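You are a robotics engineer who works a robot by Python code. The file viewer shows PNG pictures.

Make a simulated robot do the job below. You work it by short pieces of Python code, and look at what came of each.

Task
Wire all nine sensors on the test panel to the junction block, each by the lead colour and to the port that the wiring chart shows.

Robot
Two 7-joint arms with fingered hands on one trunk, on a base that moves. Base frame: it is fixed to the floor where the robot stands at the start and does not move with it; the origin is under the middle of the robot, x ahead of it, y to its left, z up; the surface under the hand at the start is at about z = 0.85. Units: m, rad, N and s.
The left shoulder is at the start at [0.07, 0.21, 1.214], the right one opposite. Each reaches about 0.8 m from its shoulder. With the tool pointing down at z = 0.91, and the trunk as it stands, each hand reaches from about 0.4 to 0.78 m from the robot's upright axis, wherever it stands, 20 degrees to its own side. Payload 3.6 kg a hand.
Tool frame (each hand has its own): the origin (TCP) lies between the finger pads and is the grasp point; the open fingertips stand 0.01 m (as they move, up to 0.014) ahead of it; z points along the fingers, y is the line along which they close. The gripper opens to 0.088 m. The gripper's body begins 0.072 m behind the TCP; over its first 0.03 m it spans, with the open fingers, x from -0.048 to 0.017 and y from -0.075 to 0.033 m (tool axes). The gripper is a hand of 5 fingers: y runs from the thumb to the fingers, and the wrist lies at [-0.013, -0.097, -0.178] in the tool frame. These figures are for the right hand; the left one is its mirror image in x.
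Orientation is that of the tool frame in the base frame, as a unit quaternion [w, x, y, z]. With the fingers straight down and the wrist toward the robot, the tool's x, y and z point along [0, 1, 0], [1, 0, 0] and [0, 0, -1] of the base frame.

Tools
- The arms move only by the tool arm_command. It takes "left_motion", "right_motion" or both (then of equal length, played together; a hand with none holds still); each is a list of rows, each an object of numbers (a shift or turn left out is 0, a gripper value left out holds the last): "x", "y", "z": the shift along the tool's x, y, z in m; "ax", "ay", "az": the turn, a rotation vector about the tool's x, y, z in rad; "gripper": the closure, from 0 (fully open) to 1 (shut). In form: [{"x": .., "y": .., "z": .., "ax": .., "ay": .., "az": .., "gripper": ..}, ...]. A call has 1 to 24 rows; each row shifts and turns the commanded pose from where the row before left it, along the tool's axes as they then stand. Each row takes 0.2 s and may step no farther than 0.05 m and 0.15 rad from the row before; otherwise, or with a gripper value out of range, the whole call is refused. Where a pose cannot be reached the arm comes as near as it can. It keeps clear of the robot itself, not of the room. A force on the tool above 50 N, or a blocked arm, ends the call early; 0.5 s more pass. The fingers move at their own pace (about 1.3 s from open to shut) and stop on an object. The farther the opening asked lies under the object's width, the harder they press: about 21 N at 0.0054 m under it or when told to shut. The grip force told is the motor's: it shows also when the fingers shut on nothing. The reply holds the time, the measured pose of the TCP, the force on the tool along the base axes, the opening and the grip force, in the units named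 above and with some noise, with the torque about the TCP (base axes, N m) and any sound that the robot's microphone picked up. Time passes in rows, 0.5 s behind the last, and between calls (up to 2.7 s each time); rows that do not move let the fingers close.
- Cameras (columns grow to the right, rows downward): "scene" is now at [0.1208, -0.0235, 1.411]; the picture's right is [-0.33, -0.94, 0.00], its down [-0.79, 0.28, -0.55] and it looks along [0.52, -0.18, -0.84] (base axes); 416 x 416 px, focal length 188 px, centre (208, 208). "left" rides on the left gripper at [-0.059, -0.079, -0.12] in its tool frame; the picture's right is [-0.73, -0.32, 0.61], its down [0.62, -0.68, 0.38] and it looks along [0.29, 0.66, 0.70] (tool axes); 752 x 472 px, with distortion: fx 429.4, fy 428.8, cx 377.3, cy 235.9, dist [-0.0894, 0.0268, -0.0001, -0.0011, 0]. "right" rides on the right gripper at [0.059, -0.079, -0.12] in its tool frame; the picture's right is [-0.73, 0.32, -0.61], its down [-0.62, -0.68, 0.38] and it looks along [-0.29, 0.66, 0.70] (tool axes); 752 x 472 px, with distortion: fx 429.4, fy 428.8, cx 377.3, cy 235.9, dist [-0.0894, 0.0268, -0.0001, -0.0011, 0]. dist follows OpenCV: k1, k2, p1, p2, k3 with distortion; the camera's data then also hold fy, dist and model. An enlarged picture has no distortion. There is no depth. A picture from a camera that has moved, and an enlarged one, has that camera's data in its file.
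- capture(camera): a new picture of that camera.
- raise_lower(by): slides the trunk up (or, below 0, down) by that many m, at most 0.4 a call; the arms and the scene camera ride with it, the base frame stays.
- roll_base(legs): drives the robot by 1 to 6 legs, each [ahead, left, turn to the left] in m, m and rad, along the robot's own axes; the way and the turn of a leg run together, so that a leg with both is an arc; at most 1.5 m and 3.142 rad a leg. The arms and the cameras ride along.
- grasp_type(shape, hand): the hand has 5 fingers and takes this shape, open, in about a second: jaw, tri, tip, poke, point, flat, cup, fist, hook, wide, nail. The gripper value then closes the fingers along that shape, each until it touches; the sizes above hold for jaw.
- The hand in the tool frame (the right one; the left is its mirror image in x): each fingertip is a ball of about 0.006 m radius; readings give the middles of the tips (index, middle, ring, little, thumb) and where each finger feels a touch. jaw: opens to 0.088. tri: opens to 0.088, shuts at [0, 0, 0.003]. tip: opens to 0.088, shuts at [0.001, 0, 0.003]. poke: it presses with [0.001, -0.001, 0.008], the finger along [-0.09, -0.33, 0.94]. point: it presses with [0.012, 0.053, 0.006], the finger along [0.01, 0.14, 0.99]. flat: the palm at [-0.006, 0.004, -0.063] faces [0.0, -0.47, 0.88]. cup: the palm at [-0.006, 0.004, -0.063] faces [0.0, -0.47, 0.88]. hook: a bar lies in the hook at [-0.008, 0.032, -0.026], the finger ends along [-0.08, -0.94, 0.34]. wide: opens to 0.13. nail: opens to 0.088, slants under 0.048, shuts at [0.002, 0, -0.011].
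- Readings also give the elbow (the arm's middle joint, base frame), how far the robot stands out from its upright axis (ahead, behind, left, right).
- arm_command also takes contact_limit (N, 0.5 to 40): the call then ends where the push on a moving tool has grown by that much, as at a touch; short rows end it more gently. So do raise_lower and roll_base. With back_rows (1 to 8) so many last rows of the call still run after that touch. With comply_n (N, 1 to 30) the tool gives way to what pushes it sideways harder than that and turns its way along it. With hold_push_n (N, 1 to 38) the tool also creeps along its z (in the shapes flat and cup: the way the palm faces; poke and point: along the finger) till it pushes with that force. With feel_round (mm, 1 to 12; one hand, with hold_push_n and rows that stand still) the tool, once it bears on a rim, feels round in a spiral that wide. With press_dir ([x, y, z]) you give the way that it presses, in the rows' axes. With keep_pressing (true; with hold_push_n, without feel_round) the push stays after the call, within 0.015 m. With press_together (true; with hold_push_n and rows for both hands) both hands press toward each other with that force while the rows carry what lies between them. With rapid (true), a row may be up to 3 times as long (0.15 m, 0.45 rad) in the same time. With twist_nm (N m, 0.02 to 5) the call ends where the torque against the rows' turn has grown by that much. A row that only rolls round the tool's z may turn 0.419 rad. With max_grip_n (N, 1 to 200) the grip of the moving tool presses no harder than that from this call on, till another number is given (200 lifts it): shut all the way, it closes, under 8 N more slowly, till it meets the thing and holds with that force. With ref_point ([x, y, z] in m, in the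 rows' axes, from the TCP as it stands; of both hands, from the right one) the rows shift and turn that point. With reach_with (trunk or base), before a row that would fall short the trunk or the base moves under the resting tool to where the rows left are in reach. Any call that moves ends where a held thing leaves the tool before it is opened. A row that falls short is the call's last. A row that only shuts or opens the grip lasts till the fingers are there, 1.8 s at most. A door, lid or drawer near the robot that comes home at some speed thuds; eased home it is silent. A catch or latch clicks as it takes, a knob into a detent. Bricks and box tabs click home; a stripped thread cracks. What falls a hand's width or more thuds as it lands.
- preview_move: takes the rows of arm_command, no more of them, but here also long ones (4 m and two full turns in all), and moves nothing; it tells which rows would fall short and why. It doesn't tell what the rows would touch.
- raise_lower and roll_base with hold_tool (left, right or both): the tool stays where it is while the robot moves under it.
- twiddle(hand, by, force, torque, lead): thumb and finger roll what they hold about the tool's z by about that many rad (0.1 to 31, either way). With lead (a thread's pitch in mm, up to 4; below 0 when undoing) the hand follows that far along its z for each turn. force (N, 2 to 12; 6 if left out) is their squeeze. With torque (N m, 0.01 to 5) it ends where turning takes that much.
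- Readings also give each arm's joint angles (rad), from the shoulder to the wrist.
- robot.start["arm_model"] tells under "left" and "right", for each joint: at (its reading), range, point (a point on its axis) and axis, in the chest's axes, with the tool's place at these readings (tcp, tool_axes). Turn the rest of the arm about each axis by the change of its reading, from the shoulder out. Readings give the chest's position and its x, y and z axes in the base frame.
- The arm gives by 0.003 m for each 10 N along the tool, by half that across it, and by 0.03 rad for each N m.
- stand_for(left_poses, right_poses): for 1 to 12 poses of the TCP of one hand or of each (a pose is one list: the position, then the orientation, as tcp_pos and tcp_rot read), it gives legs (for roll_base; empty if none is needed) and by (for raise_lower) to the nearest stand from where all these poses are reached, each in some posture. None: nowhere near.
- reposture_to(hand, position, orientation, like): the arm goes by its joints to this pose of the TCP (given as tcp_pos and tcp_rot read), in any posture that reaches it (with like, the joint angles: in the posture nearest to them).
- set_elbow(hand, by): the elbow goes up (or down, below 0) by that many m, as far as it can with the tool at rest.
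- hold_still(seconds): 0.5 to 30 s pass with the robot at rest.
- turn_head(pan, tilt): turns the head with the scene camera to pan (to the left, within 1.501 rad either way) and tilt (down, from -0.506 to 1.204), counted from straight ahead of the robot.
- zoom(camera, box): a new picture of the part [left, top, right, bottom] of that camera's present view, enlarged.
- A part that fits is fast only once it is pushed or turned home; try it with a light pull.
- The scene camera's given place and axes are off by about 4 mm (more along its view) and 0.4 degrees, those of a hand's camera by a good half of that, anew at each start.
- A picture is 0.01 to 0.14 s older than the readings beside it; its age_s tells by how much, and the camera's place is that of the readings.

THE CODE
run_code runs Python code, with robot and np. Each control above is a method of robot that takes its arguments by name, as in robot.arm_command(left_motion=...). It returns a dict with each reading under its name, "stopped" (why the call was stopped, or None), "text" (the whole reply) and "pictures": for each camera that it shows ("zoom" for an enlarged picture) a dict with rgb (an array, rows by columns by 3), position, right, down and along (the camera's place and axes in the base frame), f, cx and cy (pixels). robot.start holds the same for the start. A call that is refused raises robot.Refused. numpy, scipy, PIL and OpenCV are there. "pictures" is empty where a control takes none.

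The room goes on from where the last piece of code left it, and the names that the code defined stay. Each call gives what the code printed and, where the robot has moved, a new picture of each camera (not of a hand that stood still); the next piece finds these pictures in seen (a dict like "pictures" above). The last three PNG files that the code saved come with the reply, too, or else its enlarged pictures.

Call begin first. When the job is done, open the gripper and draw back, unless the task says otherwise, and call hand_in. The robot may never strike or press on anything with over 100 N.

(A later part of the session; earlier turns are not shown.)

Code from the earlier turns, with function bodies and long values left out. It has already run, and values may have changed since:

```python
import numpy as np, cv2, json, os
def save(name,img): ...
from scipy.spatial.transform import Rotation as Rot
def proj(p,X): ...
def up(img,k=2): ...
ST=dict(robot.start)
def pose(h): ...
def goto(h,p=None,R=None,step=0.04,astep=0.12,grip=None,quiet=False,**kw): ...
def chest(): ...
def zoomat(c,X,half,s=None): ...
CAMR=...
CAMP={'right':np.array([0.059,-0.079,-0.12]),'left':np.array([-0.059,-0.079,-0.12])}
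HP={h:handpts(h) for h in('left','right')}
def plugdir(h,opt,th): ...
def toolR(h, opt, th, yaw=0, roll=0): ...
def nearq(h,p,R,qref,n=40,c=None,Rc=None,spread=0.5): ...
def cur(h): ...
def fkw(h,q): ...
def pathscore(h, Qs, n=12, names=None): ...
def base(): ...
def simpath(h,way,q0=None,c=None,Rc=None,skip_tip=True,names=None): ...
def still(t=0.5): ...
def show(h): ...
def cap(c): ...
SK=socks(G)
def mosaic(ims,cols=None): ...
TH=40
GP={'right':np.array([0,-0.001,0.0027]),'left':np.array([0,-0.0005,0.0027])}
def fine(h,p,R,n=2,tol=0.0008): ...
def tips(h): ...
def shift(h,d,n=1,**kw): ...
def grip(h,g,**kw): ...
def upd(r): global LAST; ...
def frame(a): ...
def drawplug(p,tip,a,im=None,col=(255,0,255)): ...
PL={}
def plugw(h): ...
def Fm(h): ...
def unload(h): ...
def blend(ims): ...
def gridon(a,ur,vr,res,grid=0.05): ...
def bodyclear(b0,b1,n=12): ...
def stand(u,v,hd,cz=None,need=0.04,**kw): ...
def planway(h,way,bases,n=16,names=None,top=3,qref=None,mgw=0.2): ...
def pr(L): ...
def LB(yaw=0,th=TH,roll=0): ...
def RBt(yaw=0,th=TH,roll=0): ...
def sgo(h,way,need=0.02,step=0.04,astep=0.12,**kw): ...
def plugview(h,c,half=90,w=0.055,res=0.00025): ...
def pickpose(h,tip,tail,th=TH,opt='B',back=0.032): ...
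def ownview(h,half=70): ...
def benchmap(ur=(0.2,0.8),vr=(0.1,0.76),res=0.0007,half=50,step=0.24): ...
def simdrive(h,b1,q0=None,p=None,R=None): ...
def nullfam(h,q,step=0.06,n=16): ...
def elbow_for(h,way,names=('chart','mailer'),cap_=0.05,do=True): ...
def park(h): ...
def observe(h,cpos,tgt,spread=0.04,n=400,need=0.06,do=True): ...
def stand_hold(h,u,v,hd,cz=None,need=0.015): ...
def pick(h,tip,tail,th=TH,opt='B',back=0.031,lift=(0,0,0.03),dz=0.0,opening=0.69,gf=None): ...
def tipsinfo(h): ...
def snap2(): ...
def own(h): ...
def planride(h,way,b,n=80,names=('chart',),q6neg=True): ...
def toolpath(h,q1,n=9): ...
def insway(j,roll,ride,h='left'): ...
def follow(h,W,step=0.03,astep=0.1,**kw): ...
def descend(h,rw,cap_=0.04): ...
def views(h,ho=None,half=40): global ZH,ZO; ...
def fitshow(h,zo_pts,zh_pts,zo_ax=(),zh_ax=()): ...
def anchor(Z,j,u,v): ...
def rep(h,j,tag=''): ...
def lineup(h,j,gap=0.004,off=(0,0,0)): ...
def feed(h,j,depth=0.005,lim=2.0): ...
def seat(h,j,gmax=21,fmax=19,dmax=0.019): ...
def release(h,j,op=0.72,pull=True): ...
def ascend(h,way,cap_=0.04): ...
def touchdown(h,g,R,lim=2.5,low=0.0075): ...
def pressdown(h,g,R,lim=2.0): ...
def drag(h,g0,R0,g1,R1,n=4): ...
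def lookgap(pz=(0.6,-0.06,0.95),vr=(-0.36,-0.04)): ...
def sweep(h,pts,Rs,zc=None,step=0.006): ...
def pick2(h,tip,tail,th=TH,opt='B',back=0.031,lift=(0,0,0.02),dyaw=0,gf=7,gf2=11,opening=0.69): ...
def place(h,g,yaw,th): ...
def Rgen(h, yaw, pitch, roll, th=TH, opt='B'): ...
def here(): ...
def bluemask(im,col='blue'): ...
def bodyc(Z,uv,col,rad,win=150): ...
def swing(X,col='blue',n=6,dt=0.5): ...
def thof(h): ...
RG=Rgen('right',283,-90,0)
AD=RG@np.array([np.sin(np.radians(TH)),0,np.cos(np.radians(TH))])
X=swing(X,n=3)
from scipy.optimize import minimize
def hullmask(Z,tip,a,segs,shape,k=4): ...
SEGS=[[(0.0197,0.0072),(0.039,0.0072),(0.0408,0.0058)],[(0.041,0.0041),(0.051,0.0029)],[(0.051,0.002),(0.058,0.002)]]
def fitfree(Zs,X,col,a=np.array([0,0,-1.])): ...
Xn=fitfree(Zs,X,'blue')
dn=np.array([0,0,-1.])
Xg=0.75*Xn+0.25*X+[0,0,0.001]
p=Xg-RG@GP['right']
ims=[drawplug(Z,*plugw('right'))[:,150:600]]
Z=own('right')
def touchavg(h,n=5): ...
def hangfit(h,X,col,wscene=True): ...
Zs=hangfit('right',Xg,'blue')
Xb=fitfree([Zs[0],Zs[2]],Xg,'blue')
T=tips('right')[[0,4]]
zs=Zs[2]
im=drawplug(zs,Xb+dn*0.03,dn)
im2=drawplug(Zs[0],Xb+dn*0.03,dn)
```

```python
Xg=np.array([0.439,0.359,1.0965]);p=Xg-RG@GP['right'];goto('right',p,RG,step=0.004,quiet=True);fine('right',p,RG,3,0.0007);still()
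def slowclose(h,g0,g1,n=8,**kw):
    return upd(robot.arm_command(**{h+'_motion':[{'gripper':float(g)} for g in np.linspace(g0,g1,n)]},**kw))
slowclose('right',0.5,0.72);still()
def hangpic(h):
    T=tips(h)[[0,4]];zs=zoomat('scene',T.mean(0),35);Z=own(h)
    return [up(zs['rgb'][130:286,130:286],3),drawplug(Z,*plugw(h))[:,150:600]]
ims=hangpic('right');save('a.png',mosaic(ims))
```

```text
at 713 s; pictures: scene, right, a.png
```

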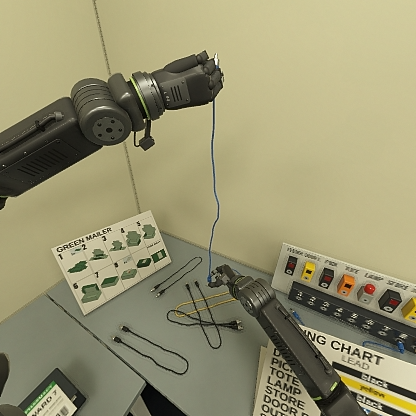

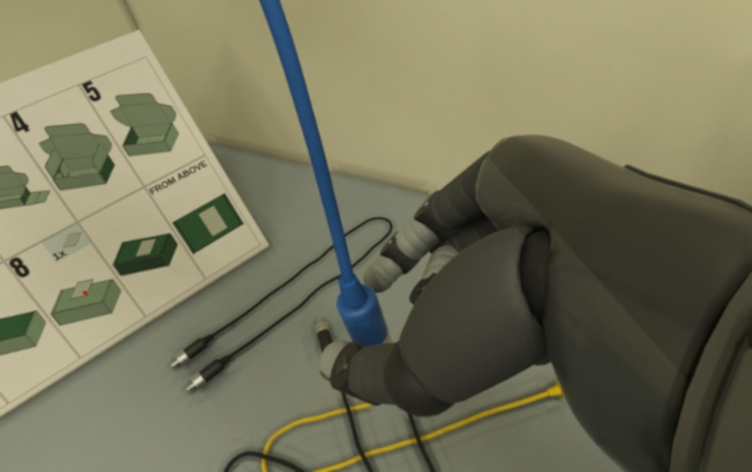

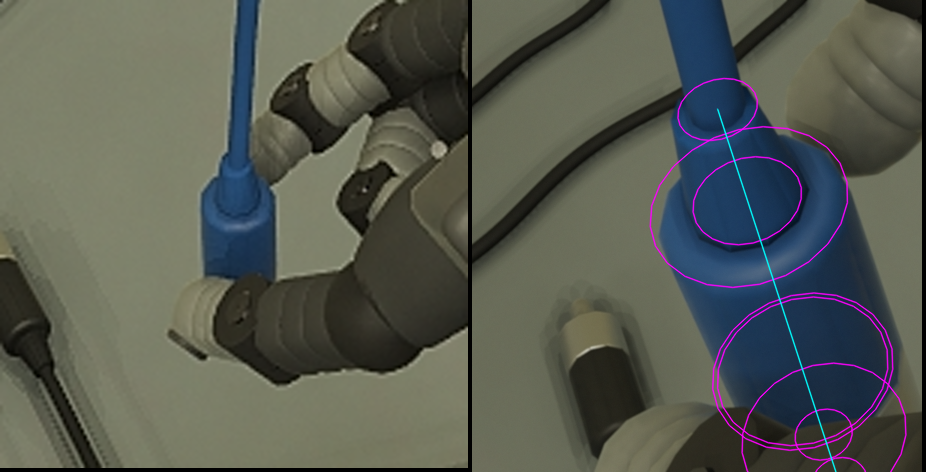

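```python
slowclose('right',0.74,0.9,10,max_grip_n=6);upd(robot.arm_command(right_motion=[{'gripper':1.0},{},{}],max_grip_n=6));tipsinfo('right')
touchavg('right');save('a.png',mosaic(hangpic('right')))
```

```text
w 0.0000 gf 4.7 idx [0.4436 0.3607 1.0973] th [0.4344 0.3584 1.0961] touch [array([0.449 , 0.349 , 1.1081]), array([0.4367, 0.3436, 1.1084])] F [ 0.2  0.  -0.1]
touch-centre along out dir mm [-11.8 -14.8] tip gap 0.0096 gf 4.5
at 720 s; pictures: scene, right, a.png
```

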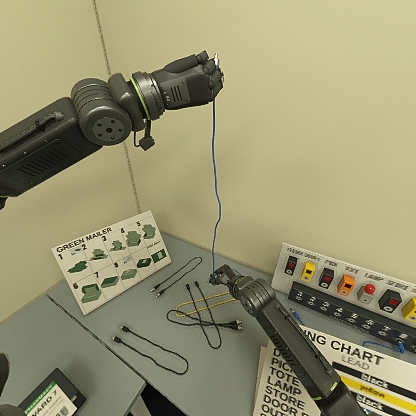

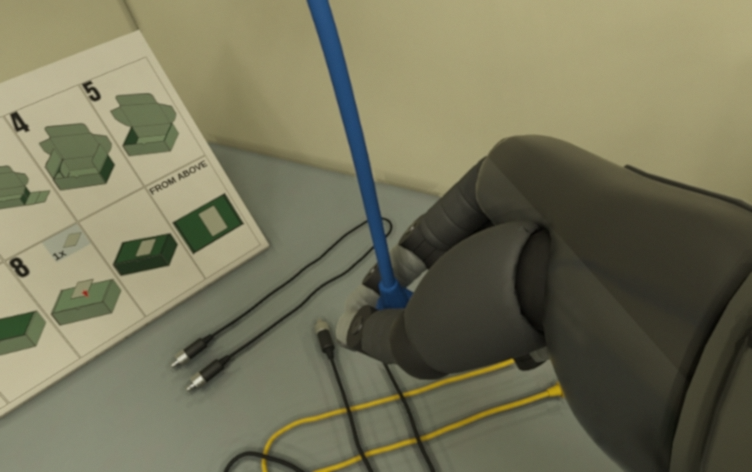

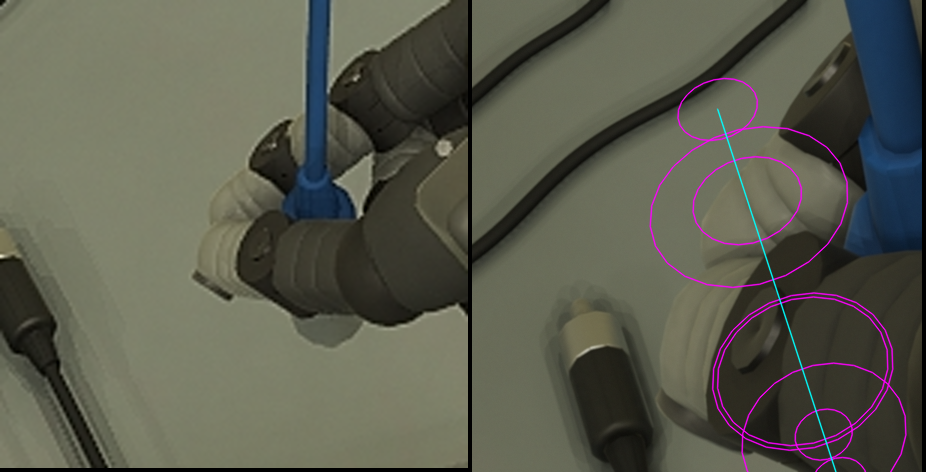

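```python
shift('right',AD*0.012,n=6);grip('right',0.55);p=Xg-AD*0.002-RG@GP['right'];goto('right',p,RG,step=0.004,quiet=True);fine('right',p,RG,3,0.0007);still(25)
slowclose('right',0.58,0.72,6);ims=[]
for g in(0.72,0.77,0.81,0.85,0.9):
    upd(robot.arm_command(right_motion=[{'gripper':g},{},{}],max_grip_n=6));print(g,ST['right_width'],ST['right_gripper_force'],np.array(ST['right_fingertips'])[[0,4]].ravel(),LAST.get('right_touch'))
    ims.append(drawplug(own('right'),*plugw('right'))[60:440,190:570])
save('a.png',mosaic(ims))
```

```text
0.72 0.0249 0.0 [-0.0001  0.0197  0.0035  0.0003 -0.0188  0.0022] None
0.77 0.0213 0.1 [ 0.0008  0.0165  0.0032 -0.0001 -0.0159  0.0016] None
0.81 0.0135 0.1 [-0.0004  0.0142  0.0041  0.     -0.0148  0.0033] None
0.85 0.0117 0.1 [ 0.      0.0137  0.0037  0.0001 -0.0128  0.0035] None
STOPPED: stopped in row 3 (right hand): the held thing left the tool; the commanded pose is now the measured one
0.9 0.0103 0.1 [ 0.0005  0.0099  0.0027 -0.0001 -0.0112  0.0024] None
at 760 s; pictures: scene, right, a.png
```

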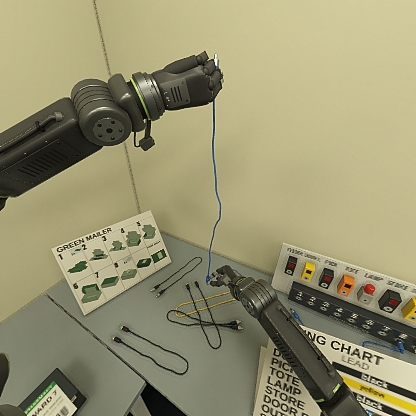

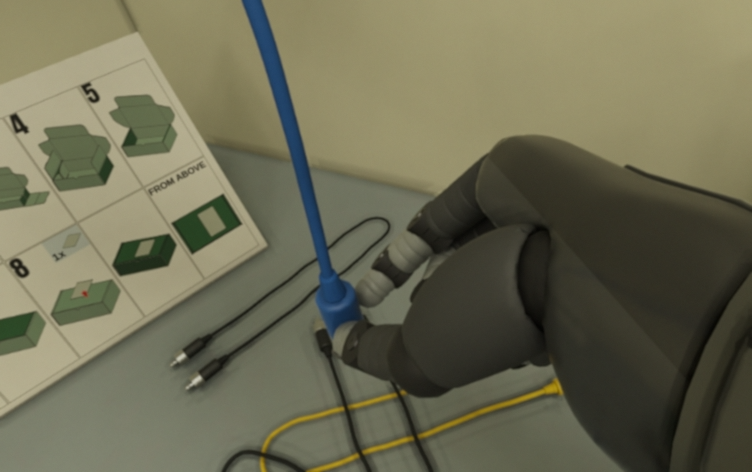

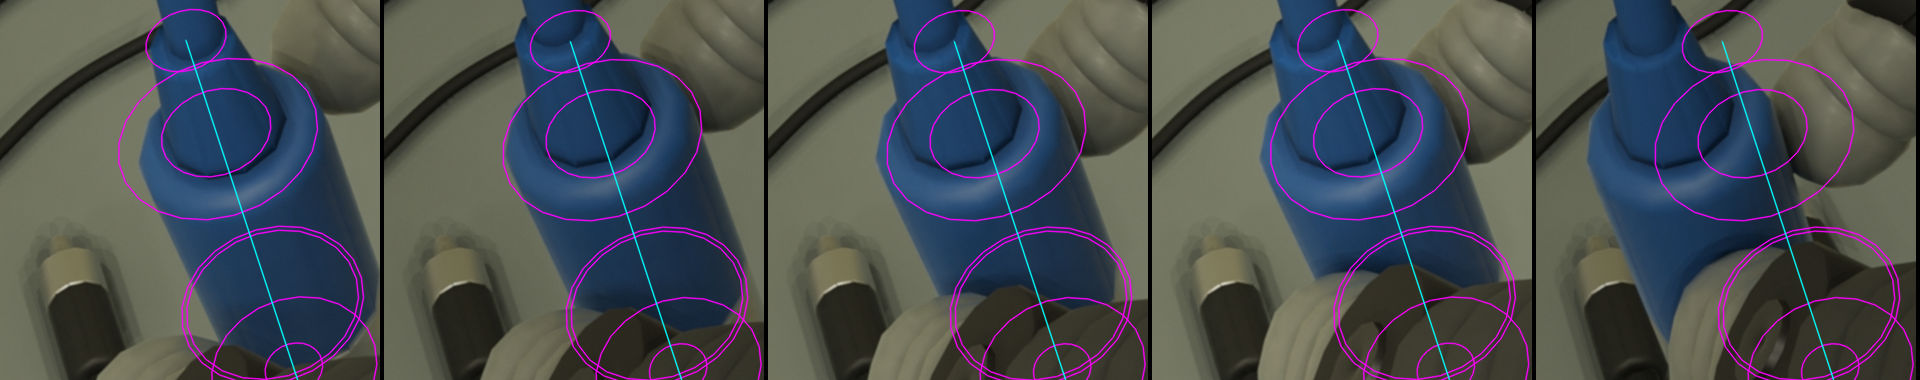

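```python
grip('right',0.6);p=Xg-AD*0.001-RG@GP['right'];goto('right',p,RG,step=0.004,quiet=True);fine('right',p,RG,3,0.0007);still(22)
slowclose('right',0.62,0.73,6);still(2)
ims=[drawplug(own('right'),*plugw('right'))[60:440,190:570]]
upd(robot.arm_command(right_motion=[{'gripper':1.0},{}],max_grip_n=10));print(ST['right_width'],ST['right_gripper_force'],np.array(ST['right_fingertips'])[[0,4]].ravel(),LAST.get('right_touch'))
ims.append(drawplug(own('right'),*plugw('right'))[60:440,190:570]);touchavg('right');ims.append(drawplug(own('right'),*plugw('right'))[60:440,190:570])
save('a.png',mosaic(ims))
```

```text
0.0083 10.4 [ 0.0019  0.0096  0.0034  0.0002 -0.0104  0.0025] [[0.0013, 0.0079, 0.0028], None, None, None, [-0.0005, -0.0073, 0.002]]
touch-centre along out dir mm [-0.5  0.3] tip gap 0.0204 gf 10.0
at 793 s; pictures: scene, right, a.png
```

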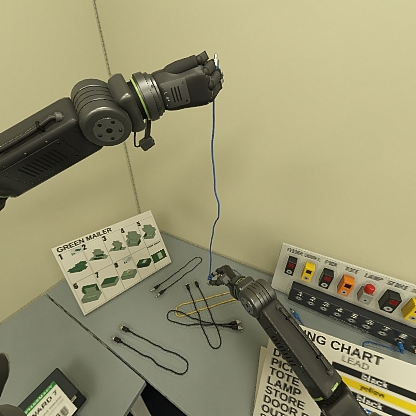

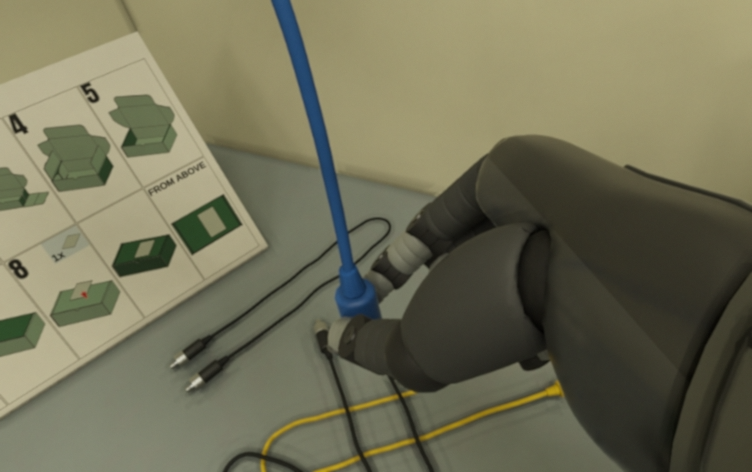

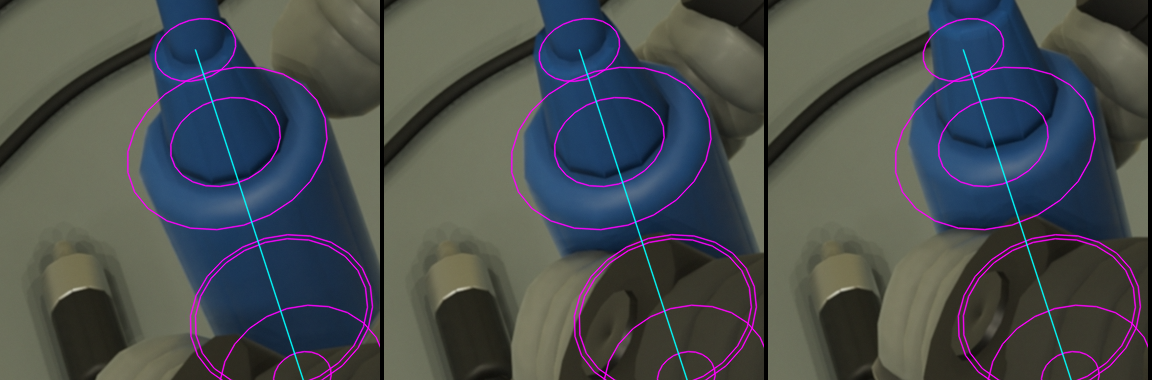

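```python
tipsinfo('right')
def about(h,R,d=(0,0,0)):
    p,R0=pose(h);return p+R0@GP[h]-R@GP[h]+np.array(d),R
w=[about('left',Rgen('left',0,98,0),(0,0,-0.008))];print(simpath('left',w));sgo('left',w,step=0.01,astep=0.05);still();ims=[own('left')['rgb'][:,150:600]]
f0=Fm('left');print(f0)
for k in range(14):
    shift('left',[0,0,0.003],n=2);still();f=Fm('left')-f0
    if f[2]<-1.6: break
print(k,f,Fm('right'));ims.append(own('left')['rgb'][:,150:600]);ims.append(own('right')['rgb'][:,150:600]);tipsinfo('left');tipsinfo('right')
shift('left',[0,0,-0.03],n=4);still()
save('a.png',mosaic(ims))
```

```text
w 0.0075 gf 10.0 idx [0.4511 0.3621 1.0966] th [0.4311 0.3564 1.0985] touch [array([0.4465, 0.3609, 1.0968]), array([0.4344, 0.3568, 1.0979])] F [-0.   0.2  0.1]
{'err': np.float64(0.0002), 'mg': 0.52, 'cl': {}, 'q': array([ 1.306 ,  0.9323, -0.7786,  1.9557,  0.7137,  0.0713, -1.1931]), 'mincl': 0.293}
left at [0.4428 0.3541 1.6458] err 0.0045 0.003 F [ 0.3009  0.2819 -0.1   ] elbow [0.1263 0.5979 1.3545]
   q [ 1.299  0.916 -0.756  1.97   0.675  0.04  -1.162] clr {}
[ 0.0912  0.1652 -0.29  ]
5 [-0.0549 -0.5799 -1.69  ] [-0.1789  0.198   1.52  ]
w 0.0038 gf 5.4 idx [0.4452 0.3449 1.6643] th [0.4443 0.3655 1.664 ] touch [array([0.4445, 0.3482, 1.6643]), array([0.4437, 0.3614, 1.6638])] F [ 0.  -0.4 -2. ]
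w 0.0088 gf 9.9 idx [0.45   0.3623 1.0979] th [0.4296 0.356  1.0977] touch [array([0.4469, 0.3613, 1.0976]), array([0.435 , 0.3566, 1.0977])] F [-0.2  0.2  1.5]
at 806 s; pictures: scene, left, a.png
```

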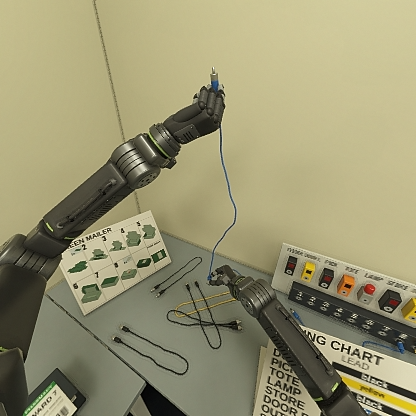

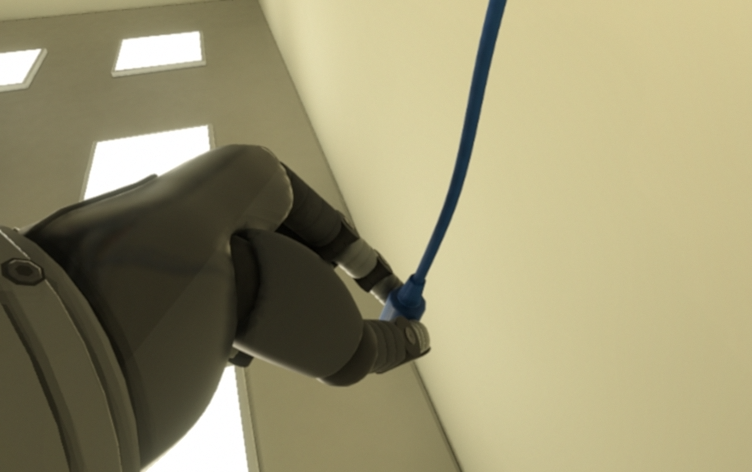

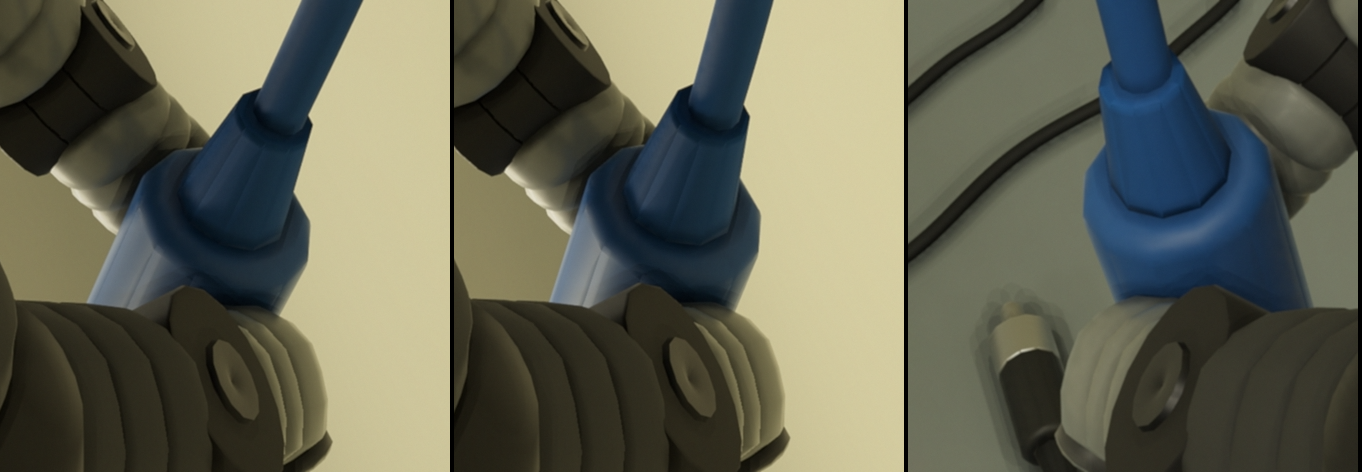

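```python
def cpose(h,xyz,yaw,pitch,roll=0):
    c,Rc=chest();return c+Rc@np.array(xyz,float),Rc@Rgen(h,yaw,pitch,roll)
def jway(h,p,R,qref,via=None,n=12):
    q1,d=nearq(h,p,R,np.array(qref));q0=cur(h);o='left' if h=='right' else 'right'
    qs=[q0]+([] if via is None else [via])+[q1]
    W=[fkw(h,a+(b-a)*t) for a,b in zip(qs[:-1],qs[1:]) for t in np.linspace(0,1,n+1)[1:]]
    s=simpath(h,W,skip_tip=False);P=np.array([w[0] for w in W]);dist=np.linalg.norm(P-pose(o)[0],axis=1)
    print(h,'q1',q1,'sim',s,'score %.3f'%pathscore(h,np.array([qs]),20)[0],'hands %.2f..%.2f'%(dist.min(),dist.max()),'zmin %.2f'%P[:,2].min())
    return W,s,dist
QRL=[1.6,0.9,-1.55,2.1,0.9,-0.7,0.0];QRR=[1.4,0.8,-1.4,1.7,1.2,-0.8,-0.3]
WL,sL,_=jway('left',*cpose('left',[0.5,0.14,0.0],20,25),QRL)
print(np.array([w[0] for w in WL[::3]]))
WR,sR,_=jway('right',*cpose('right',[0.56,-0.13,-0.02],25,15),QRR)
print(np.array([w[0] for w in WR[::2]]))
```

```text
left q1 [ 1.8132  1.0257 -1.4804  2.4053  0.7465 -1.1321 -0.0214] sim {'err': np.float64(0.0), 'mg': 0.04, 'cl': {}, 'q': array([ 1.2648,  0.8915, -0.8735,  2.4053,  0.7182, -1.3697, -0.2974]), 'mincl': 0.288} score 0.145 hands 0.29..0.52 zmin 1.39
[[0.4452 0.3361 1.6202]
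 [0.4586 0.3049 1.5574]
 [0.4554 0.3026 1.4884]
 [0.4355 0.3261 1.4246]]
right q1 [ 1.2979  0.9142 -0.9057  1.7701  1.9043 -1.0199 -1.5912] sim {'err': np.float64(0.0), 'mg': 0.35, 'cl': {'chart': 0.043}, 'q': array([ 1.2438,  0.8854, -0.8249,  1.7699,  1.8601, -1.064 , -1.5748]), 'mincl': 0.043} score 0.042 hands 0.38..0.53 zmin 1.11
[[0.4521 0.3338 1.1087]
 [0.4782 0.2885 1.1323]
 [0.5023 0.2418 1.1679]
 [0.5215 0.1964 1.2147]
 [0.5326 0.1547 1.271 ]
 [0.5326 0.1175 1.3352]]
at 806 s; pictures: none, as the robot has not moved
```

```python
WL,sL,_=jway('left',*cpose('left',[0.54,0.16,-0.03],12,25),QRL)
assert sL['err']<0.003 and sL['mincl']>0.04
follow('left',WL,step=0.02,astep=0.07);still();tipsinfo('left')
WR,sR,dist=jway('right',*cpose('right',[0.56,-0.13,-0.03],25,15),QRR)
assert sR['err']<0.003 and sR['mincl']>0.03 and dist.min()>0.2 and dist.max()<0.48
follow('right',WR,step=0.02,astep=0.07);still();tipsinfo('right');tipsinfo('left')
save('a.png',mosaic([own('left')['rgb'][:,150:600],own('right')['rgb'][:,150:600]]))
```

```text
left q1 [ 1.7246  1.1268 -1.5384  2.2677  0.7686 -0.785  -0.2422] sim {'err': np.float64(0.0), 'mg': 0.25, 'cl': {}, 'q': array([ 1.1952,  1.0379, -0.9306,  2.2677,  0.8142, -0.9798, -0.4899]), 'mincl': 0.282} score 0.129 hands 0.26..0.52 zmin 1.36
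left at [0.4478 0.38   1.3576] err 0.0017
   q [ 1.204  1.044 -0.937  2.281  0.808 -0.984 -0.478] clr {}
w 0.0033 gf 5.5 idx [0.4545 0.3726 1.3547] th [0.4456 0.392  1.3557] touch [array([0.4534, 0.377 , 1.3556]), array([0.4471, 0.3879, 1.3562])] F [-0.  -0.3  0.3]
right q1 [ 1.267   0.9171 -0.8979  1.7794  1.8939 -1.0084 -1.6019] sim {'err': np.float64(0.0), 'mg': 0.37, 'cl': {'chart': 0.042}, 'q': array([ 1.2253,  0.8953, -0.8363,  1.7792,  1.8605, -1.042 , -1.5895]), 'mincl': 0.042} score 0.042 hands 0.24..0.29 zmin 1.11
right at [0.5269 0.1031 1.3607] err 0.0029
   q [ 1.23   0.887 -0.819  1.794  1.836 -1.063 -1.555] clr {}
w 0.0094 gf 9.9 idx [0.5213 0.1122 1.3587] th [0.5351 0.0952 1.3596] touch [array([0.5233, 0.11  , 1.3584]), array([0.532 , 0.0982, 1.3599])] F [-0.  -0.1  0.5]
w 0.0035 gf 5.6 idx [0.4551 0.3722 1.3556] th [0.4453 0.3921 1.3565] touch [array([0.4542, 0.3756, 1.3565]), array([0.4472, 0.387 , 1.3558])] F [-0.1  0.3 -0.2]
at 822 s; pictures: scene, right, left, a.png
```

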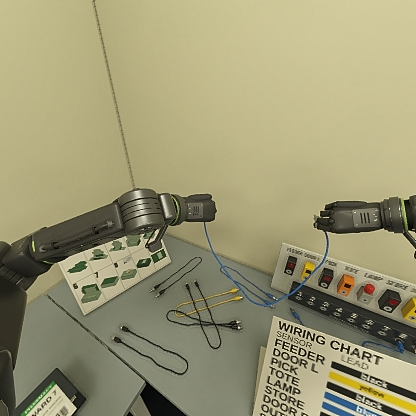

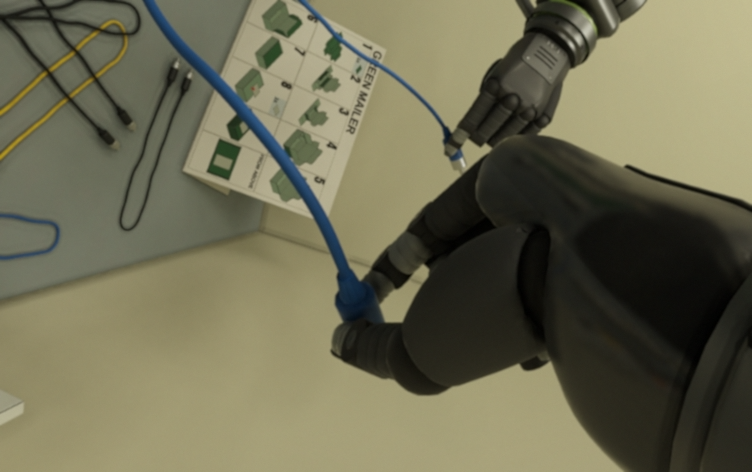

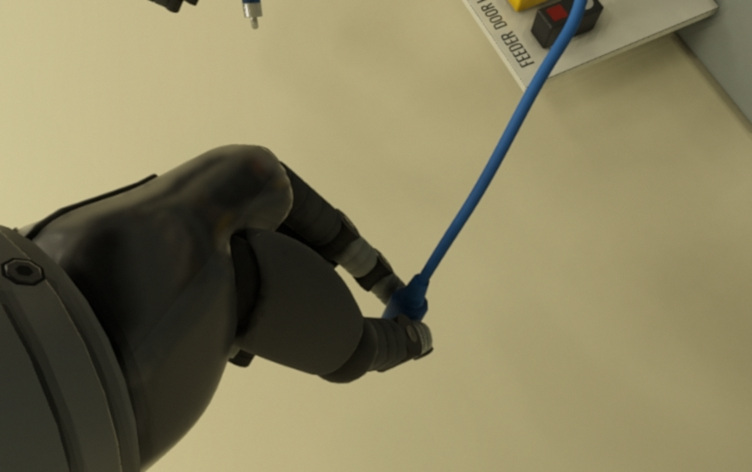

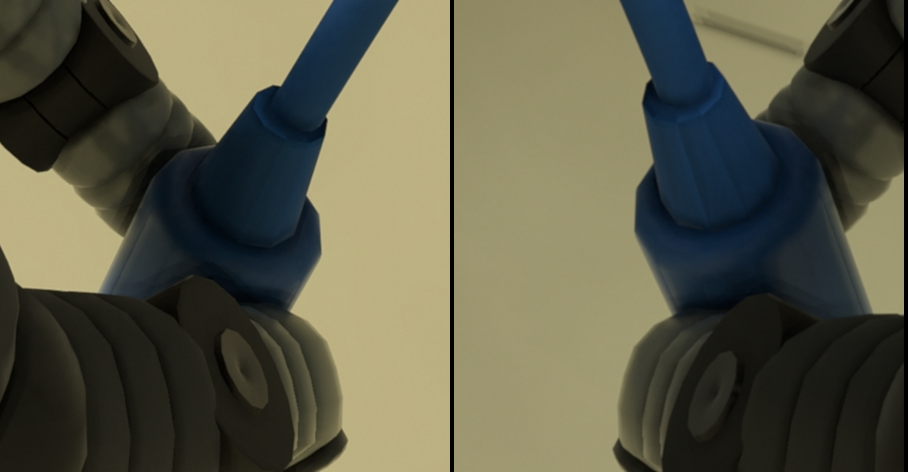

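```python
upd(robot.arm_command(left_motion=[{'gripper':1.0},{},{}],max_grip_n=17));still();tipsinfo('left')
PL['left']=(GP['left']+plugdir('left','B',27)*0.031,plugdir('left','B',27))
pl,Rl=pose('left');c0=pl+Rl@np.array([0.02,0,-0.025])
ZO=zoomat('right',c0,50);zs=zoomat('scene',c0,35);ZH=own('left')
def drawpts(Z,P,r=None):
    im=Z['rgb'].copy()
    for i,t in enumerate(P): cv2.circle(im,tuple(np.round(proj(Z,t)).astype(int)),3 if r is None else int(r[i]*Z['f']/np.linalg.norm(t-Z['position'])),(0,255,0),1)
    return im
Ph=pl+HP['left'][0]@Rl.T
save('a.png',mosaic([ZO['rgb'],ZH['rgb']]));save('b.png',mosaic([drawpts(ZO,Ph,HP['left'][1]),drawpts(zs,Ph,HP['left'][1])]))
```

```text
w 0.0045 gf 7.8 idx [0.4549 0.3761 1.3571] th [0.4468 0.3933 1.3589] touch [array([0.4539, 0.3784, 1.358 ]), array([0.4472, 0.3899, 1.358 ])] F [-0.3 -0.3 -0.3]
at 824 s; pictures: scene, a.png, b.png
```

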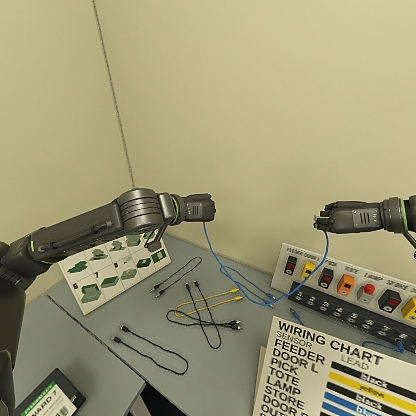

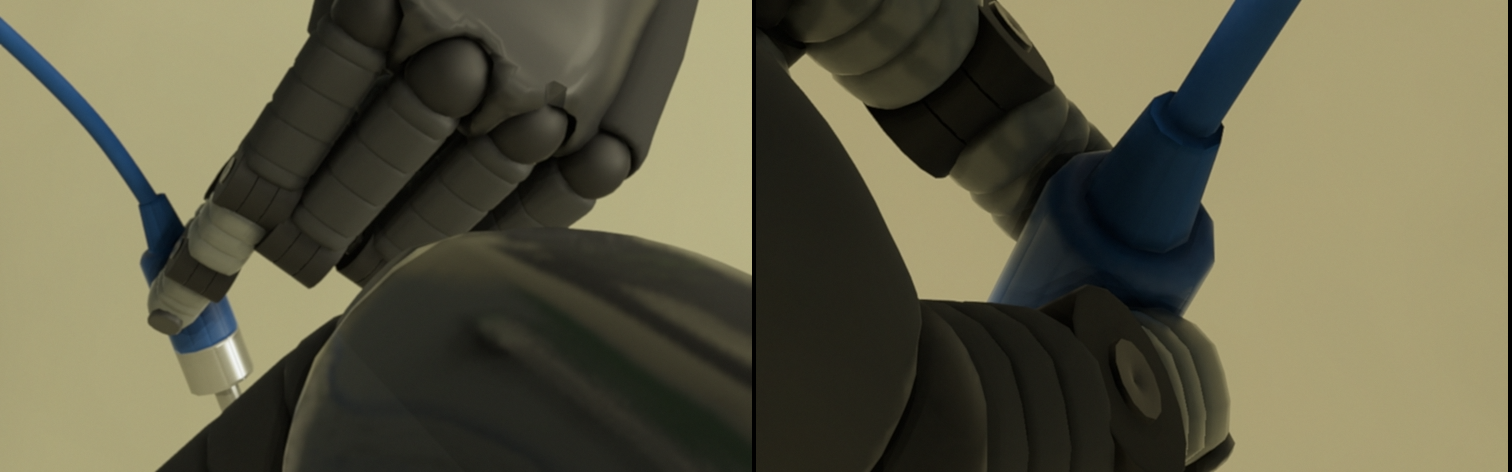

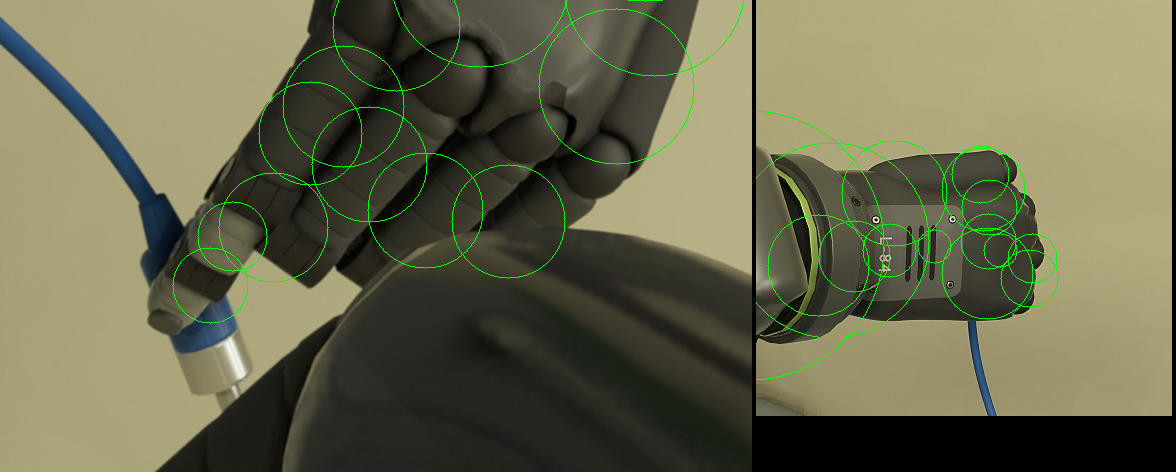

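```python
import inspect
still();tipsinfo('left');tipsinfo('right')
print(here())
stand(0.115,-0.04,-25,None)
tipsinfo('left');tipsinfo('right');print(pose('left')[0],pose('right')[0]);show('left');show('right')
upd(robot.turn_head(pan=0.15,tilt=0.7))
save('a.png',mosaic([drawplug(own('left'),*plugw('left')),drawplug(own('right'),*plugw('right'))]))
```

```text
w 0.0045 gf 7.6 idx [0.4547 0.3762 1.3571] th [0.4467 0.3934 1.3589] touch [array([0.454 , 0.3784, 1.3579]), array([0.4477, 0.3909, 1.3589])] F [0.  0.2 0. ]
w 0.0094 gf 9.7 idx [0.5221 0.1109 1.3595] th [0.5359 0.0939 1.3604] touch [array([0.5245, 0.1092, 1.3589]), array([0.5327, 0.0981, 1.3602])] F [0.2 0.3 0.1]
(np.float64(-0.05351820193245284), np.float64(0.11075221018976193), np.float64(12.312336602666884), np.float64(1.3902))
base [  0.1178  -0.0386 -24.8153] chest [ 0.1204 -0.0411  1.389 ]
stand [  0.1178  -0.0386 -24.8153] 1.389 clear (0.073, 'wall')
w 0.0045 gf 7.8 idx [ 0.6793 -0.1321  1.3559] th [ 0.6832 -0.1135  1.3577] touch [array([ 0.6802, -0.1289,  1.357 ]), array([ 0.6825, -0.1164,  1.3571])] F [0.  0.2 0. ]
w 0.0087 gf 10.2 idx [ 0.5748 -0.384   1.3586] th [ 0.5732 -0.4041  1.3592] touch [array([ 0.5744, -0.3869,  1.3583]), array([ 0.5735, -0.399 ,  1.3597])] F [0.2 0.3 0.1]
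[ 0.6777 -0.1231  1.3586] [ 0.5722 -0.3936  1.3607]
   q [ 1.204  1.051 -0.935  2.279  0.817 -0.979 -0.483] clr {}
   q [ 1.229  0.887 -0.819  1.794  1.836 -1.063 -1.555] clr {}
at 829 s; pictures: scene, right, left, a.png
```

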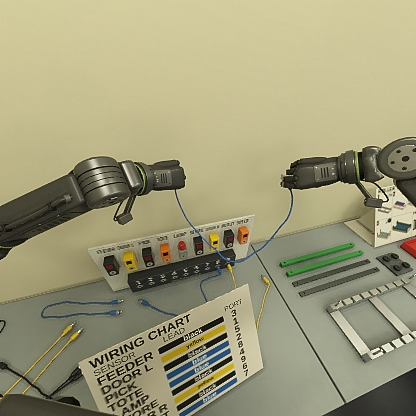

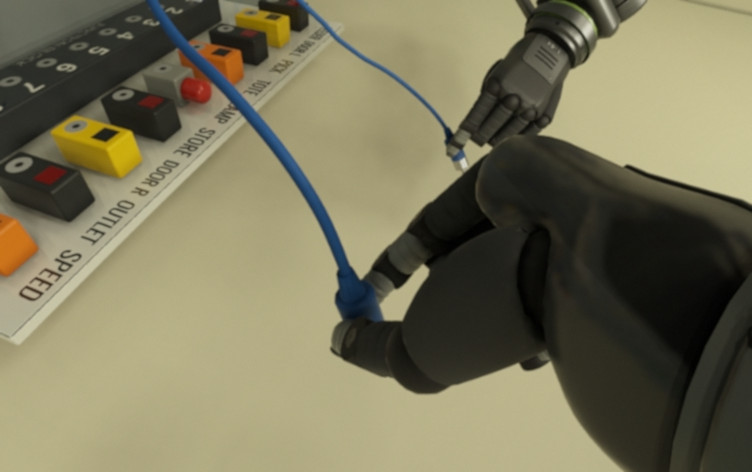

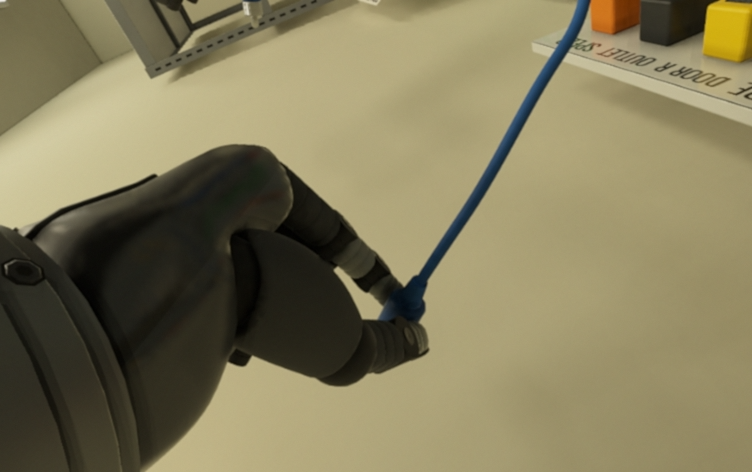

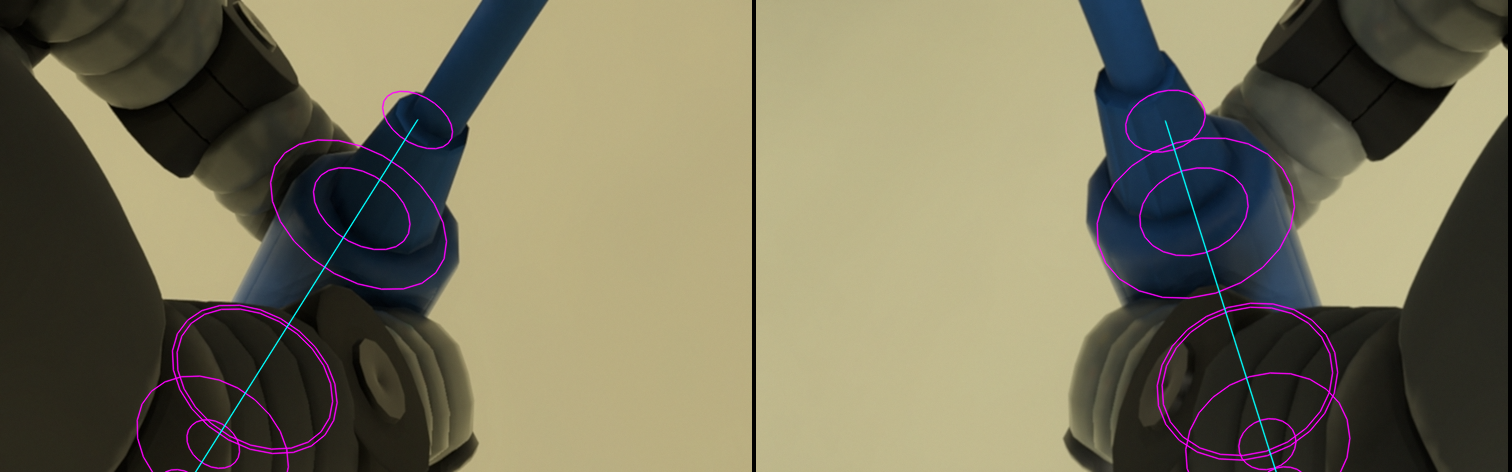

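```python
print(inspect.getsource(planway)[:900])
b=(*base(),1.335)
def senway(j,roll=0,h='right',yaw=0):
    s=SK[j];R=toolR(h,'B',TH,0,roll)
    return [(s-[0.021,0,-0.002],R),(s-[0.045,0,-0.002],R),(s+[-0.07,0,0.08],toolR(h,'B',TH,yaw,roll))]
for roll in(-15,0,15,30):
    print('roll',roll);pr(planway('right',senway(8,roll),[b]*2,n=30,names=['chart','wall','panel'],top=2,qref=cur('right'),mgw=0.15))
for roll in(-22,-10):
    print('left roll',roll);pr(planway('left',insway(15,roll,(np.array([0.6,-0.17,1.16]),LB(-15,40,-10))),[b]*2,n=30,names=['chart'],top=2,qref=cur('left'),mgw=0.1))
```

```text
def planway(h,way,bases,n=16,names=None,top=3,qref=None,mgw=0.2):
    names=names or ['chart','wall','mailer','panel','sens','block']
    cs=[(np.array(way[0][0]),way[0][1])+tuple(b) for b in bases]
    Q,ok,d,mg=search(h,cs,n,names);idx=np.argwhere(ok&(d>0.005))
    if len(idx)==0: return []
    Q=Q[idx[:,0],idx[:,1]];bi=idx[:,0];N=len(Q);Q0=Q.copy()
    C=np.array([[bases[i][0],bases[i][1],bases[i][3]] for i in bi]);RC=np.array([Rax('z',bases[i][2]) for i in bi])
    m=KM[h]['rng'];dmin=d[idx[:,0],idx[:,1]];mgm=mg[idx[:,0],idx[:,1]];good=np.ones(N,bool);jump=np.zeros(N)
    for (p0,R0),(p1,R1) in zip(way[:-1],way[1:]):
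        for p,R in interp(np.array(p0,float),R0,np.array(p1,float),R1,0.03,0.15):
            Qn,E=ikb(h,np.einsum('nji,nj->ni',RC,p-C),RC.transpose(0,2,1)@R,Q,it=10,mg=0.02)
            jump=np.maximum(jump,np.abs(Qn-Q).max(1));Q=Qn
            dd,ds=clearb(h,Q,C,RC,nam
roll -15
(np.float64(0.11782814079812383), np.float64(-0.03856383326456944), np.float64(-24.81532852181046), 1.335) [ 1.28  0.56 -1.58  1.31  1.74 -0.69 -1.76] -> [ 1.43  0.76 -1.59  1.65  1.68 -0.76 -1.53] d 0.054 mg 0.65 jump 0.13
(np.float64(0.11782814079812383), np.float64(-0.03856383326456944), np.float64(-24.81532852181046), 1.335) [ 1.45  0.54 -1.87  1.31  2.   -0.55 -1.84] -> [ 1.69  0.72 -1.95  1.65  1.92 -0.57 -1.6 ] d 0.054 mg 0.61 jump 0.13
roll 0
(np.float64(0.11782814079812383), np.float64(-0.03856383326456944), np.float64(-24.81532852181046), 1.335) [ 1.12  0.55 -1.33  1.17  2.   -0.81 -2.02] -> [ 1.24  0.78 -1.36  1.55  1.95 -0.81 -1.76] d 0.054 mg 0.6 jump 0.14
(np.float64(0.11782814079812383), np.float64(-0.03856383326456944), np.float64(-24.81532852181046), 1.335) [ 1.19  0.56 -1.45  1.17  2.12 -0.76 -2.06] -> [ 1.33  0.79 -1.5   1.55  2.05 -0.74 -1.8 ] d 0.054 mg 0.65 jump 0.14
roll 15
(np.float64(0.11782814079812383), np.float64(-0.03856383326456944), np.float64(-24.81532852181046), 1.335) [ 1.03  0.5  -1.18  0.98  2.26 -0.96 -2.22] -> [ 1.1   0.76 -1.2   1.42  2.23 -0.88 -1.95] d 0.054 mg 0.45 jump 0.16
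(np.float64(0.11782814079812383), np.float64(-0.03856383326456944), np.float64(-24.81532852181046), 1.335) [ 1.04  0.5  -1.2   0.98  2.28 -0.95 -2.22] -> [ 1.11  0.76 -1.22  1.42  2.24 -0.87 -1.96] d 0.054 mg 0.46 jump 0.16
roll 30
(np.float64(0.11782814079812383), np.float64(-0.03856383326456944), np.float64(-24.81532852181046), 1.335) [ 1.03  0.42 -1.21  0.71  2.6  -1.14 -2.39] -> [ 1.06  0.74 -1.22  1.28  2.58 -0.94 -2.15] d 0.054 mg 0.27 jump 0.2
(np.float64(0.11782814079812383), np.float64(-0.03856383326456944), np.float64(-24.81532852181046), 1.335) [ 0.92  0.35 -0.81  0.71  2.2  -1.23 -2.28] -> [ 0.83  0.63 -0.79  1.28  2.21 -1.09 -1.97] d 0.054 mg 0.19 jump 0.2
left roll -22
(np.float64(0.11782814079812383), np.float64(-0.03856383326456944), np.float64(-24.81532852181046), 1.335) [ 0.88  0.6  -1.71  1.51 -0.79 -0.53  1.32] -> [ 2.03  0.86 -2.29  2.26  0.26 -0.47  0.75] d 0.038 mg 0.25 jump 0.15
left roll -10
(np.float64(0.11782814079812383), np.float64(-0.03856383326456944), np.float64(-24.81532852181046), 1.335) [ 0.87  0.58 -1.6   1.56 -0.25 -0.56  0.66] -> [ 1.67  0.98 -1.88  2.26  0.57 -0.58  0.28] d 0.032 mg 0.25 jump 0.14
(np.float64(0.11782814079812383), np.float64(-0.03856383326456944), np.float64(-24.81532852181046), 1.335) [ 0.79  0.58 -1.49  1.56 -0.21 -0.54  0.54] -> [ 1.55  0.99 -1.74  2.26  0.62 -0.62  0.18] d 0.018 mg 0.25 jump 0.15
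at 829 s; pictures: none, as the robot has not moved
```

```python
sgo('left',[(np.array([0.61,-0.15,1.32]),Rgen('left',-13,15,0))],step=0.02,astep=0.06)
upd(robot.raise_lower(by=float(1.335-chest()[0][2])));print(here())
wayR=senway(8,-10)
W,s,dist=jway('right',*wayR[-1],[1.35,0.77,-1.5,1.6,1.8,-0.78,-1.6])
# where would SPEED appear in the left camera for candidate left poses
def camof(h,p,R):
    S=dict(seen[h]);Rm=Rot.from_matrix(CAMR[h]).as_matrix();Rc=R@Rm
    S['position']=p+R@CAMP[h];S['right']=Rc[:,0];S['down']=Rc[:,1];S['along']=Rc[:,2];return S
```

```text
left at [ 0.6094 -0.1509  1.3198] err 0.0011 0.004 F [-0.291  -0.5053 -0.1   ] elbow [0.545  0.2458 1.3266]
   q [ 1.19   0.922 -0.974  2.403  0.787 -1.197 -0.276] clr {}
(np.float64(0.11782814079812383), np.float64(-0.03856383326456944), np.float64(-24.81532852181046), np.float64(1.3344))
right q1 [ 1.3685  0.767  -1.5084  1.6281  1.7597 -0.7723 -1.5963] sim {'err': np.float64(0.0), 'mg': 0.36, 'cl': {}, 'q': array([ 1.0877,  0.7102, -1.1041,  1.6279,  1.5414, -0.9969, -1.5732]), 'mincl': 0.068} score 0.068 hands 0.23..0.27 zmin 1.10
at 832 s; pictures: scene, right, left
```

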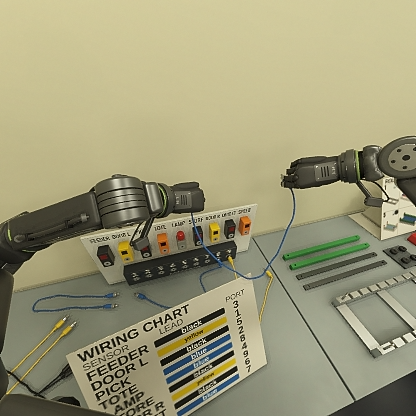

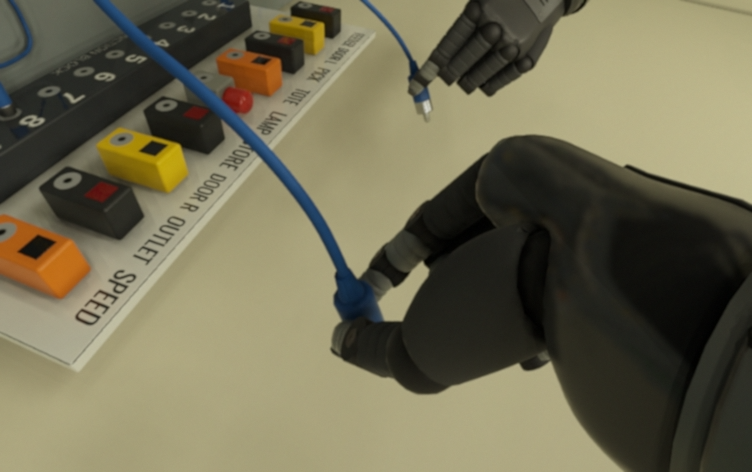

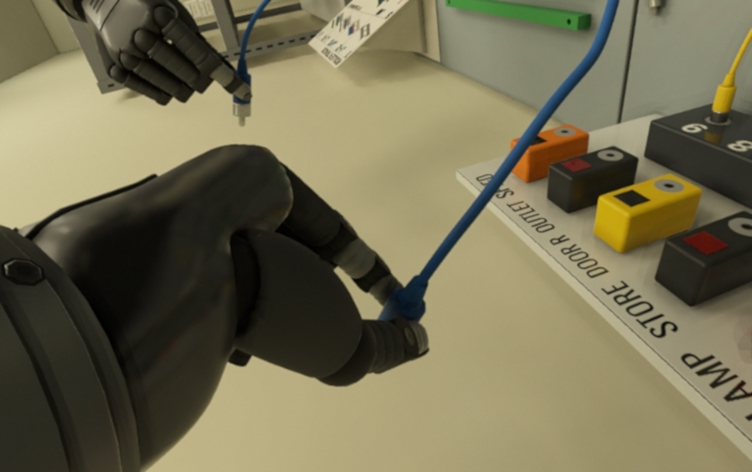

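```python
follow('right',W,step=0.02,astep=0.06)
def camof(h,p,R):
    S=dict(cap(h)) if 'CAM0' not in globals() or h not in CAM0 else dict(CAM0[h]);Rc=R@Rot.from_matrix(CAMR[h]).as_matrix()
    S['position']=p+R@CAMP[h];S['right']=Rc[:,0];S['down']=Rc[:,1];S['along']=Rc[:,2];return S
CAM0={h:cap(h) for h in('left','right')}
for h in CAM0: print(h,CAM0[h]['position']-camof(h,*pose(h))['position'],CAM0[h]['along']-camof(h,*pose(h))['along'])
for p,R in [((0.6,-0.2,1.12),LB(0,40,0)),((0.6,-0.2,1.12),LB(-15,40,-10)),((0.6,-0.17,1.16),LB(-15,40,-10)),((0.62,-0.2,1.10),LB(-15,40,-22)),((0.62,-0.22,1.06),LB(0,40,-22))]:
    C=camof('left',np.array(p),R);print(p,'cam',C['position'],proj(C,SK[8]),simpath('left',[(np.array(p),R)]))
```

```text
right at [ 0.6046 -0.3696  1.1029] err 0.0017
   q [ 1.072  0.717 -1.089  1.653  1.524 -0.998 -1.562] clr {'sens': (0.069, 16)}
left [-0.0004  0.0027 -0.0003] [-0.0008 -0.0003 -0.0014]
right [ 0.0024 -0.0001 -0.0016] [ 0.0032 -0.0028  0.001 ]
(0.6, -0.2, 1.12) cam [ 0.4777 -0.121   1.174 ] [410.155 182.84 ] {'err': np.float64(0.0), 'mg': 0.12, 'cl': {'chart': 0.041}, 'q': array([ 0.9704,  0.6566, -1.1674,  2.1887,  0.4491, -1.2887,  0.0122]), 'mincl': 0.041}
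(0.6, -0.2, 1.12) cam [ 0.5044 -0.0841  1.1595] [444.9178 253.3674] {'err': np.float64(0.0), 'mg': 0.12, 'cl': {'chart': 0.045}, 'q': array([ 0.881 ,  0.8281, -1.099 ,  2.181 ,  0.6357, -0.8308, -0.2158]), 'mincl': 0.045}
(0.6, -0.17, 1.16) cam [ 0.5044 -0.0541  1.1995] [475.0832 236.6443] {'err': np.float64(0.0), 'mg': 0.12, 'cl': {}, 'q': array([ 0.9365,  0.9407, -1.0368,  2.2761,  0.7806, -0.861 , -0.2359]), 'mincl': 0.08}
(0.62, -0.2, 1.1) cam [ 0.526  -0.078   1.1205] [467.7255 249.0023] {'err': np.float64(0.0001), 'mg': 0.12, 'cl': {'chart': 0.048}, 'q': array([ 0.7451,  0.8764, -1.0576,  2.0766,  0.5975, -0.4899, -0.1973]), 'mincl': 0.048}
(0.62, -0.22, 1.06) cam [ 0.4977 -0.1265  1.0805] [431.5845 198.3258] {'err': np.float64(0.0), 'mg': 0.12, 'cl': {'chart': 0.012, 'sens': 0.058}, 'q': array([ 0.5913,  0.6811, -1.0284,  2.0436,  0.0467, -0.7299,  0.1788]), 'mincl': 0.012}
at 834 s; pictures: scene, right
```

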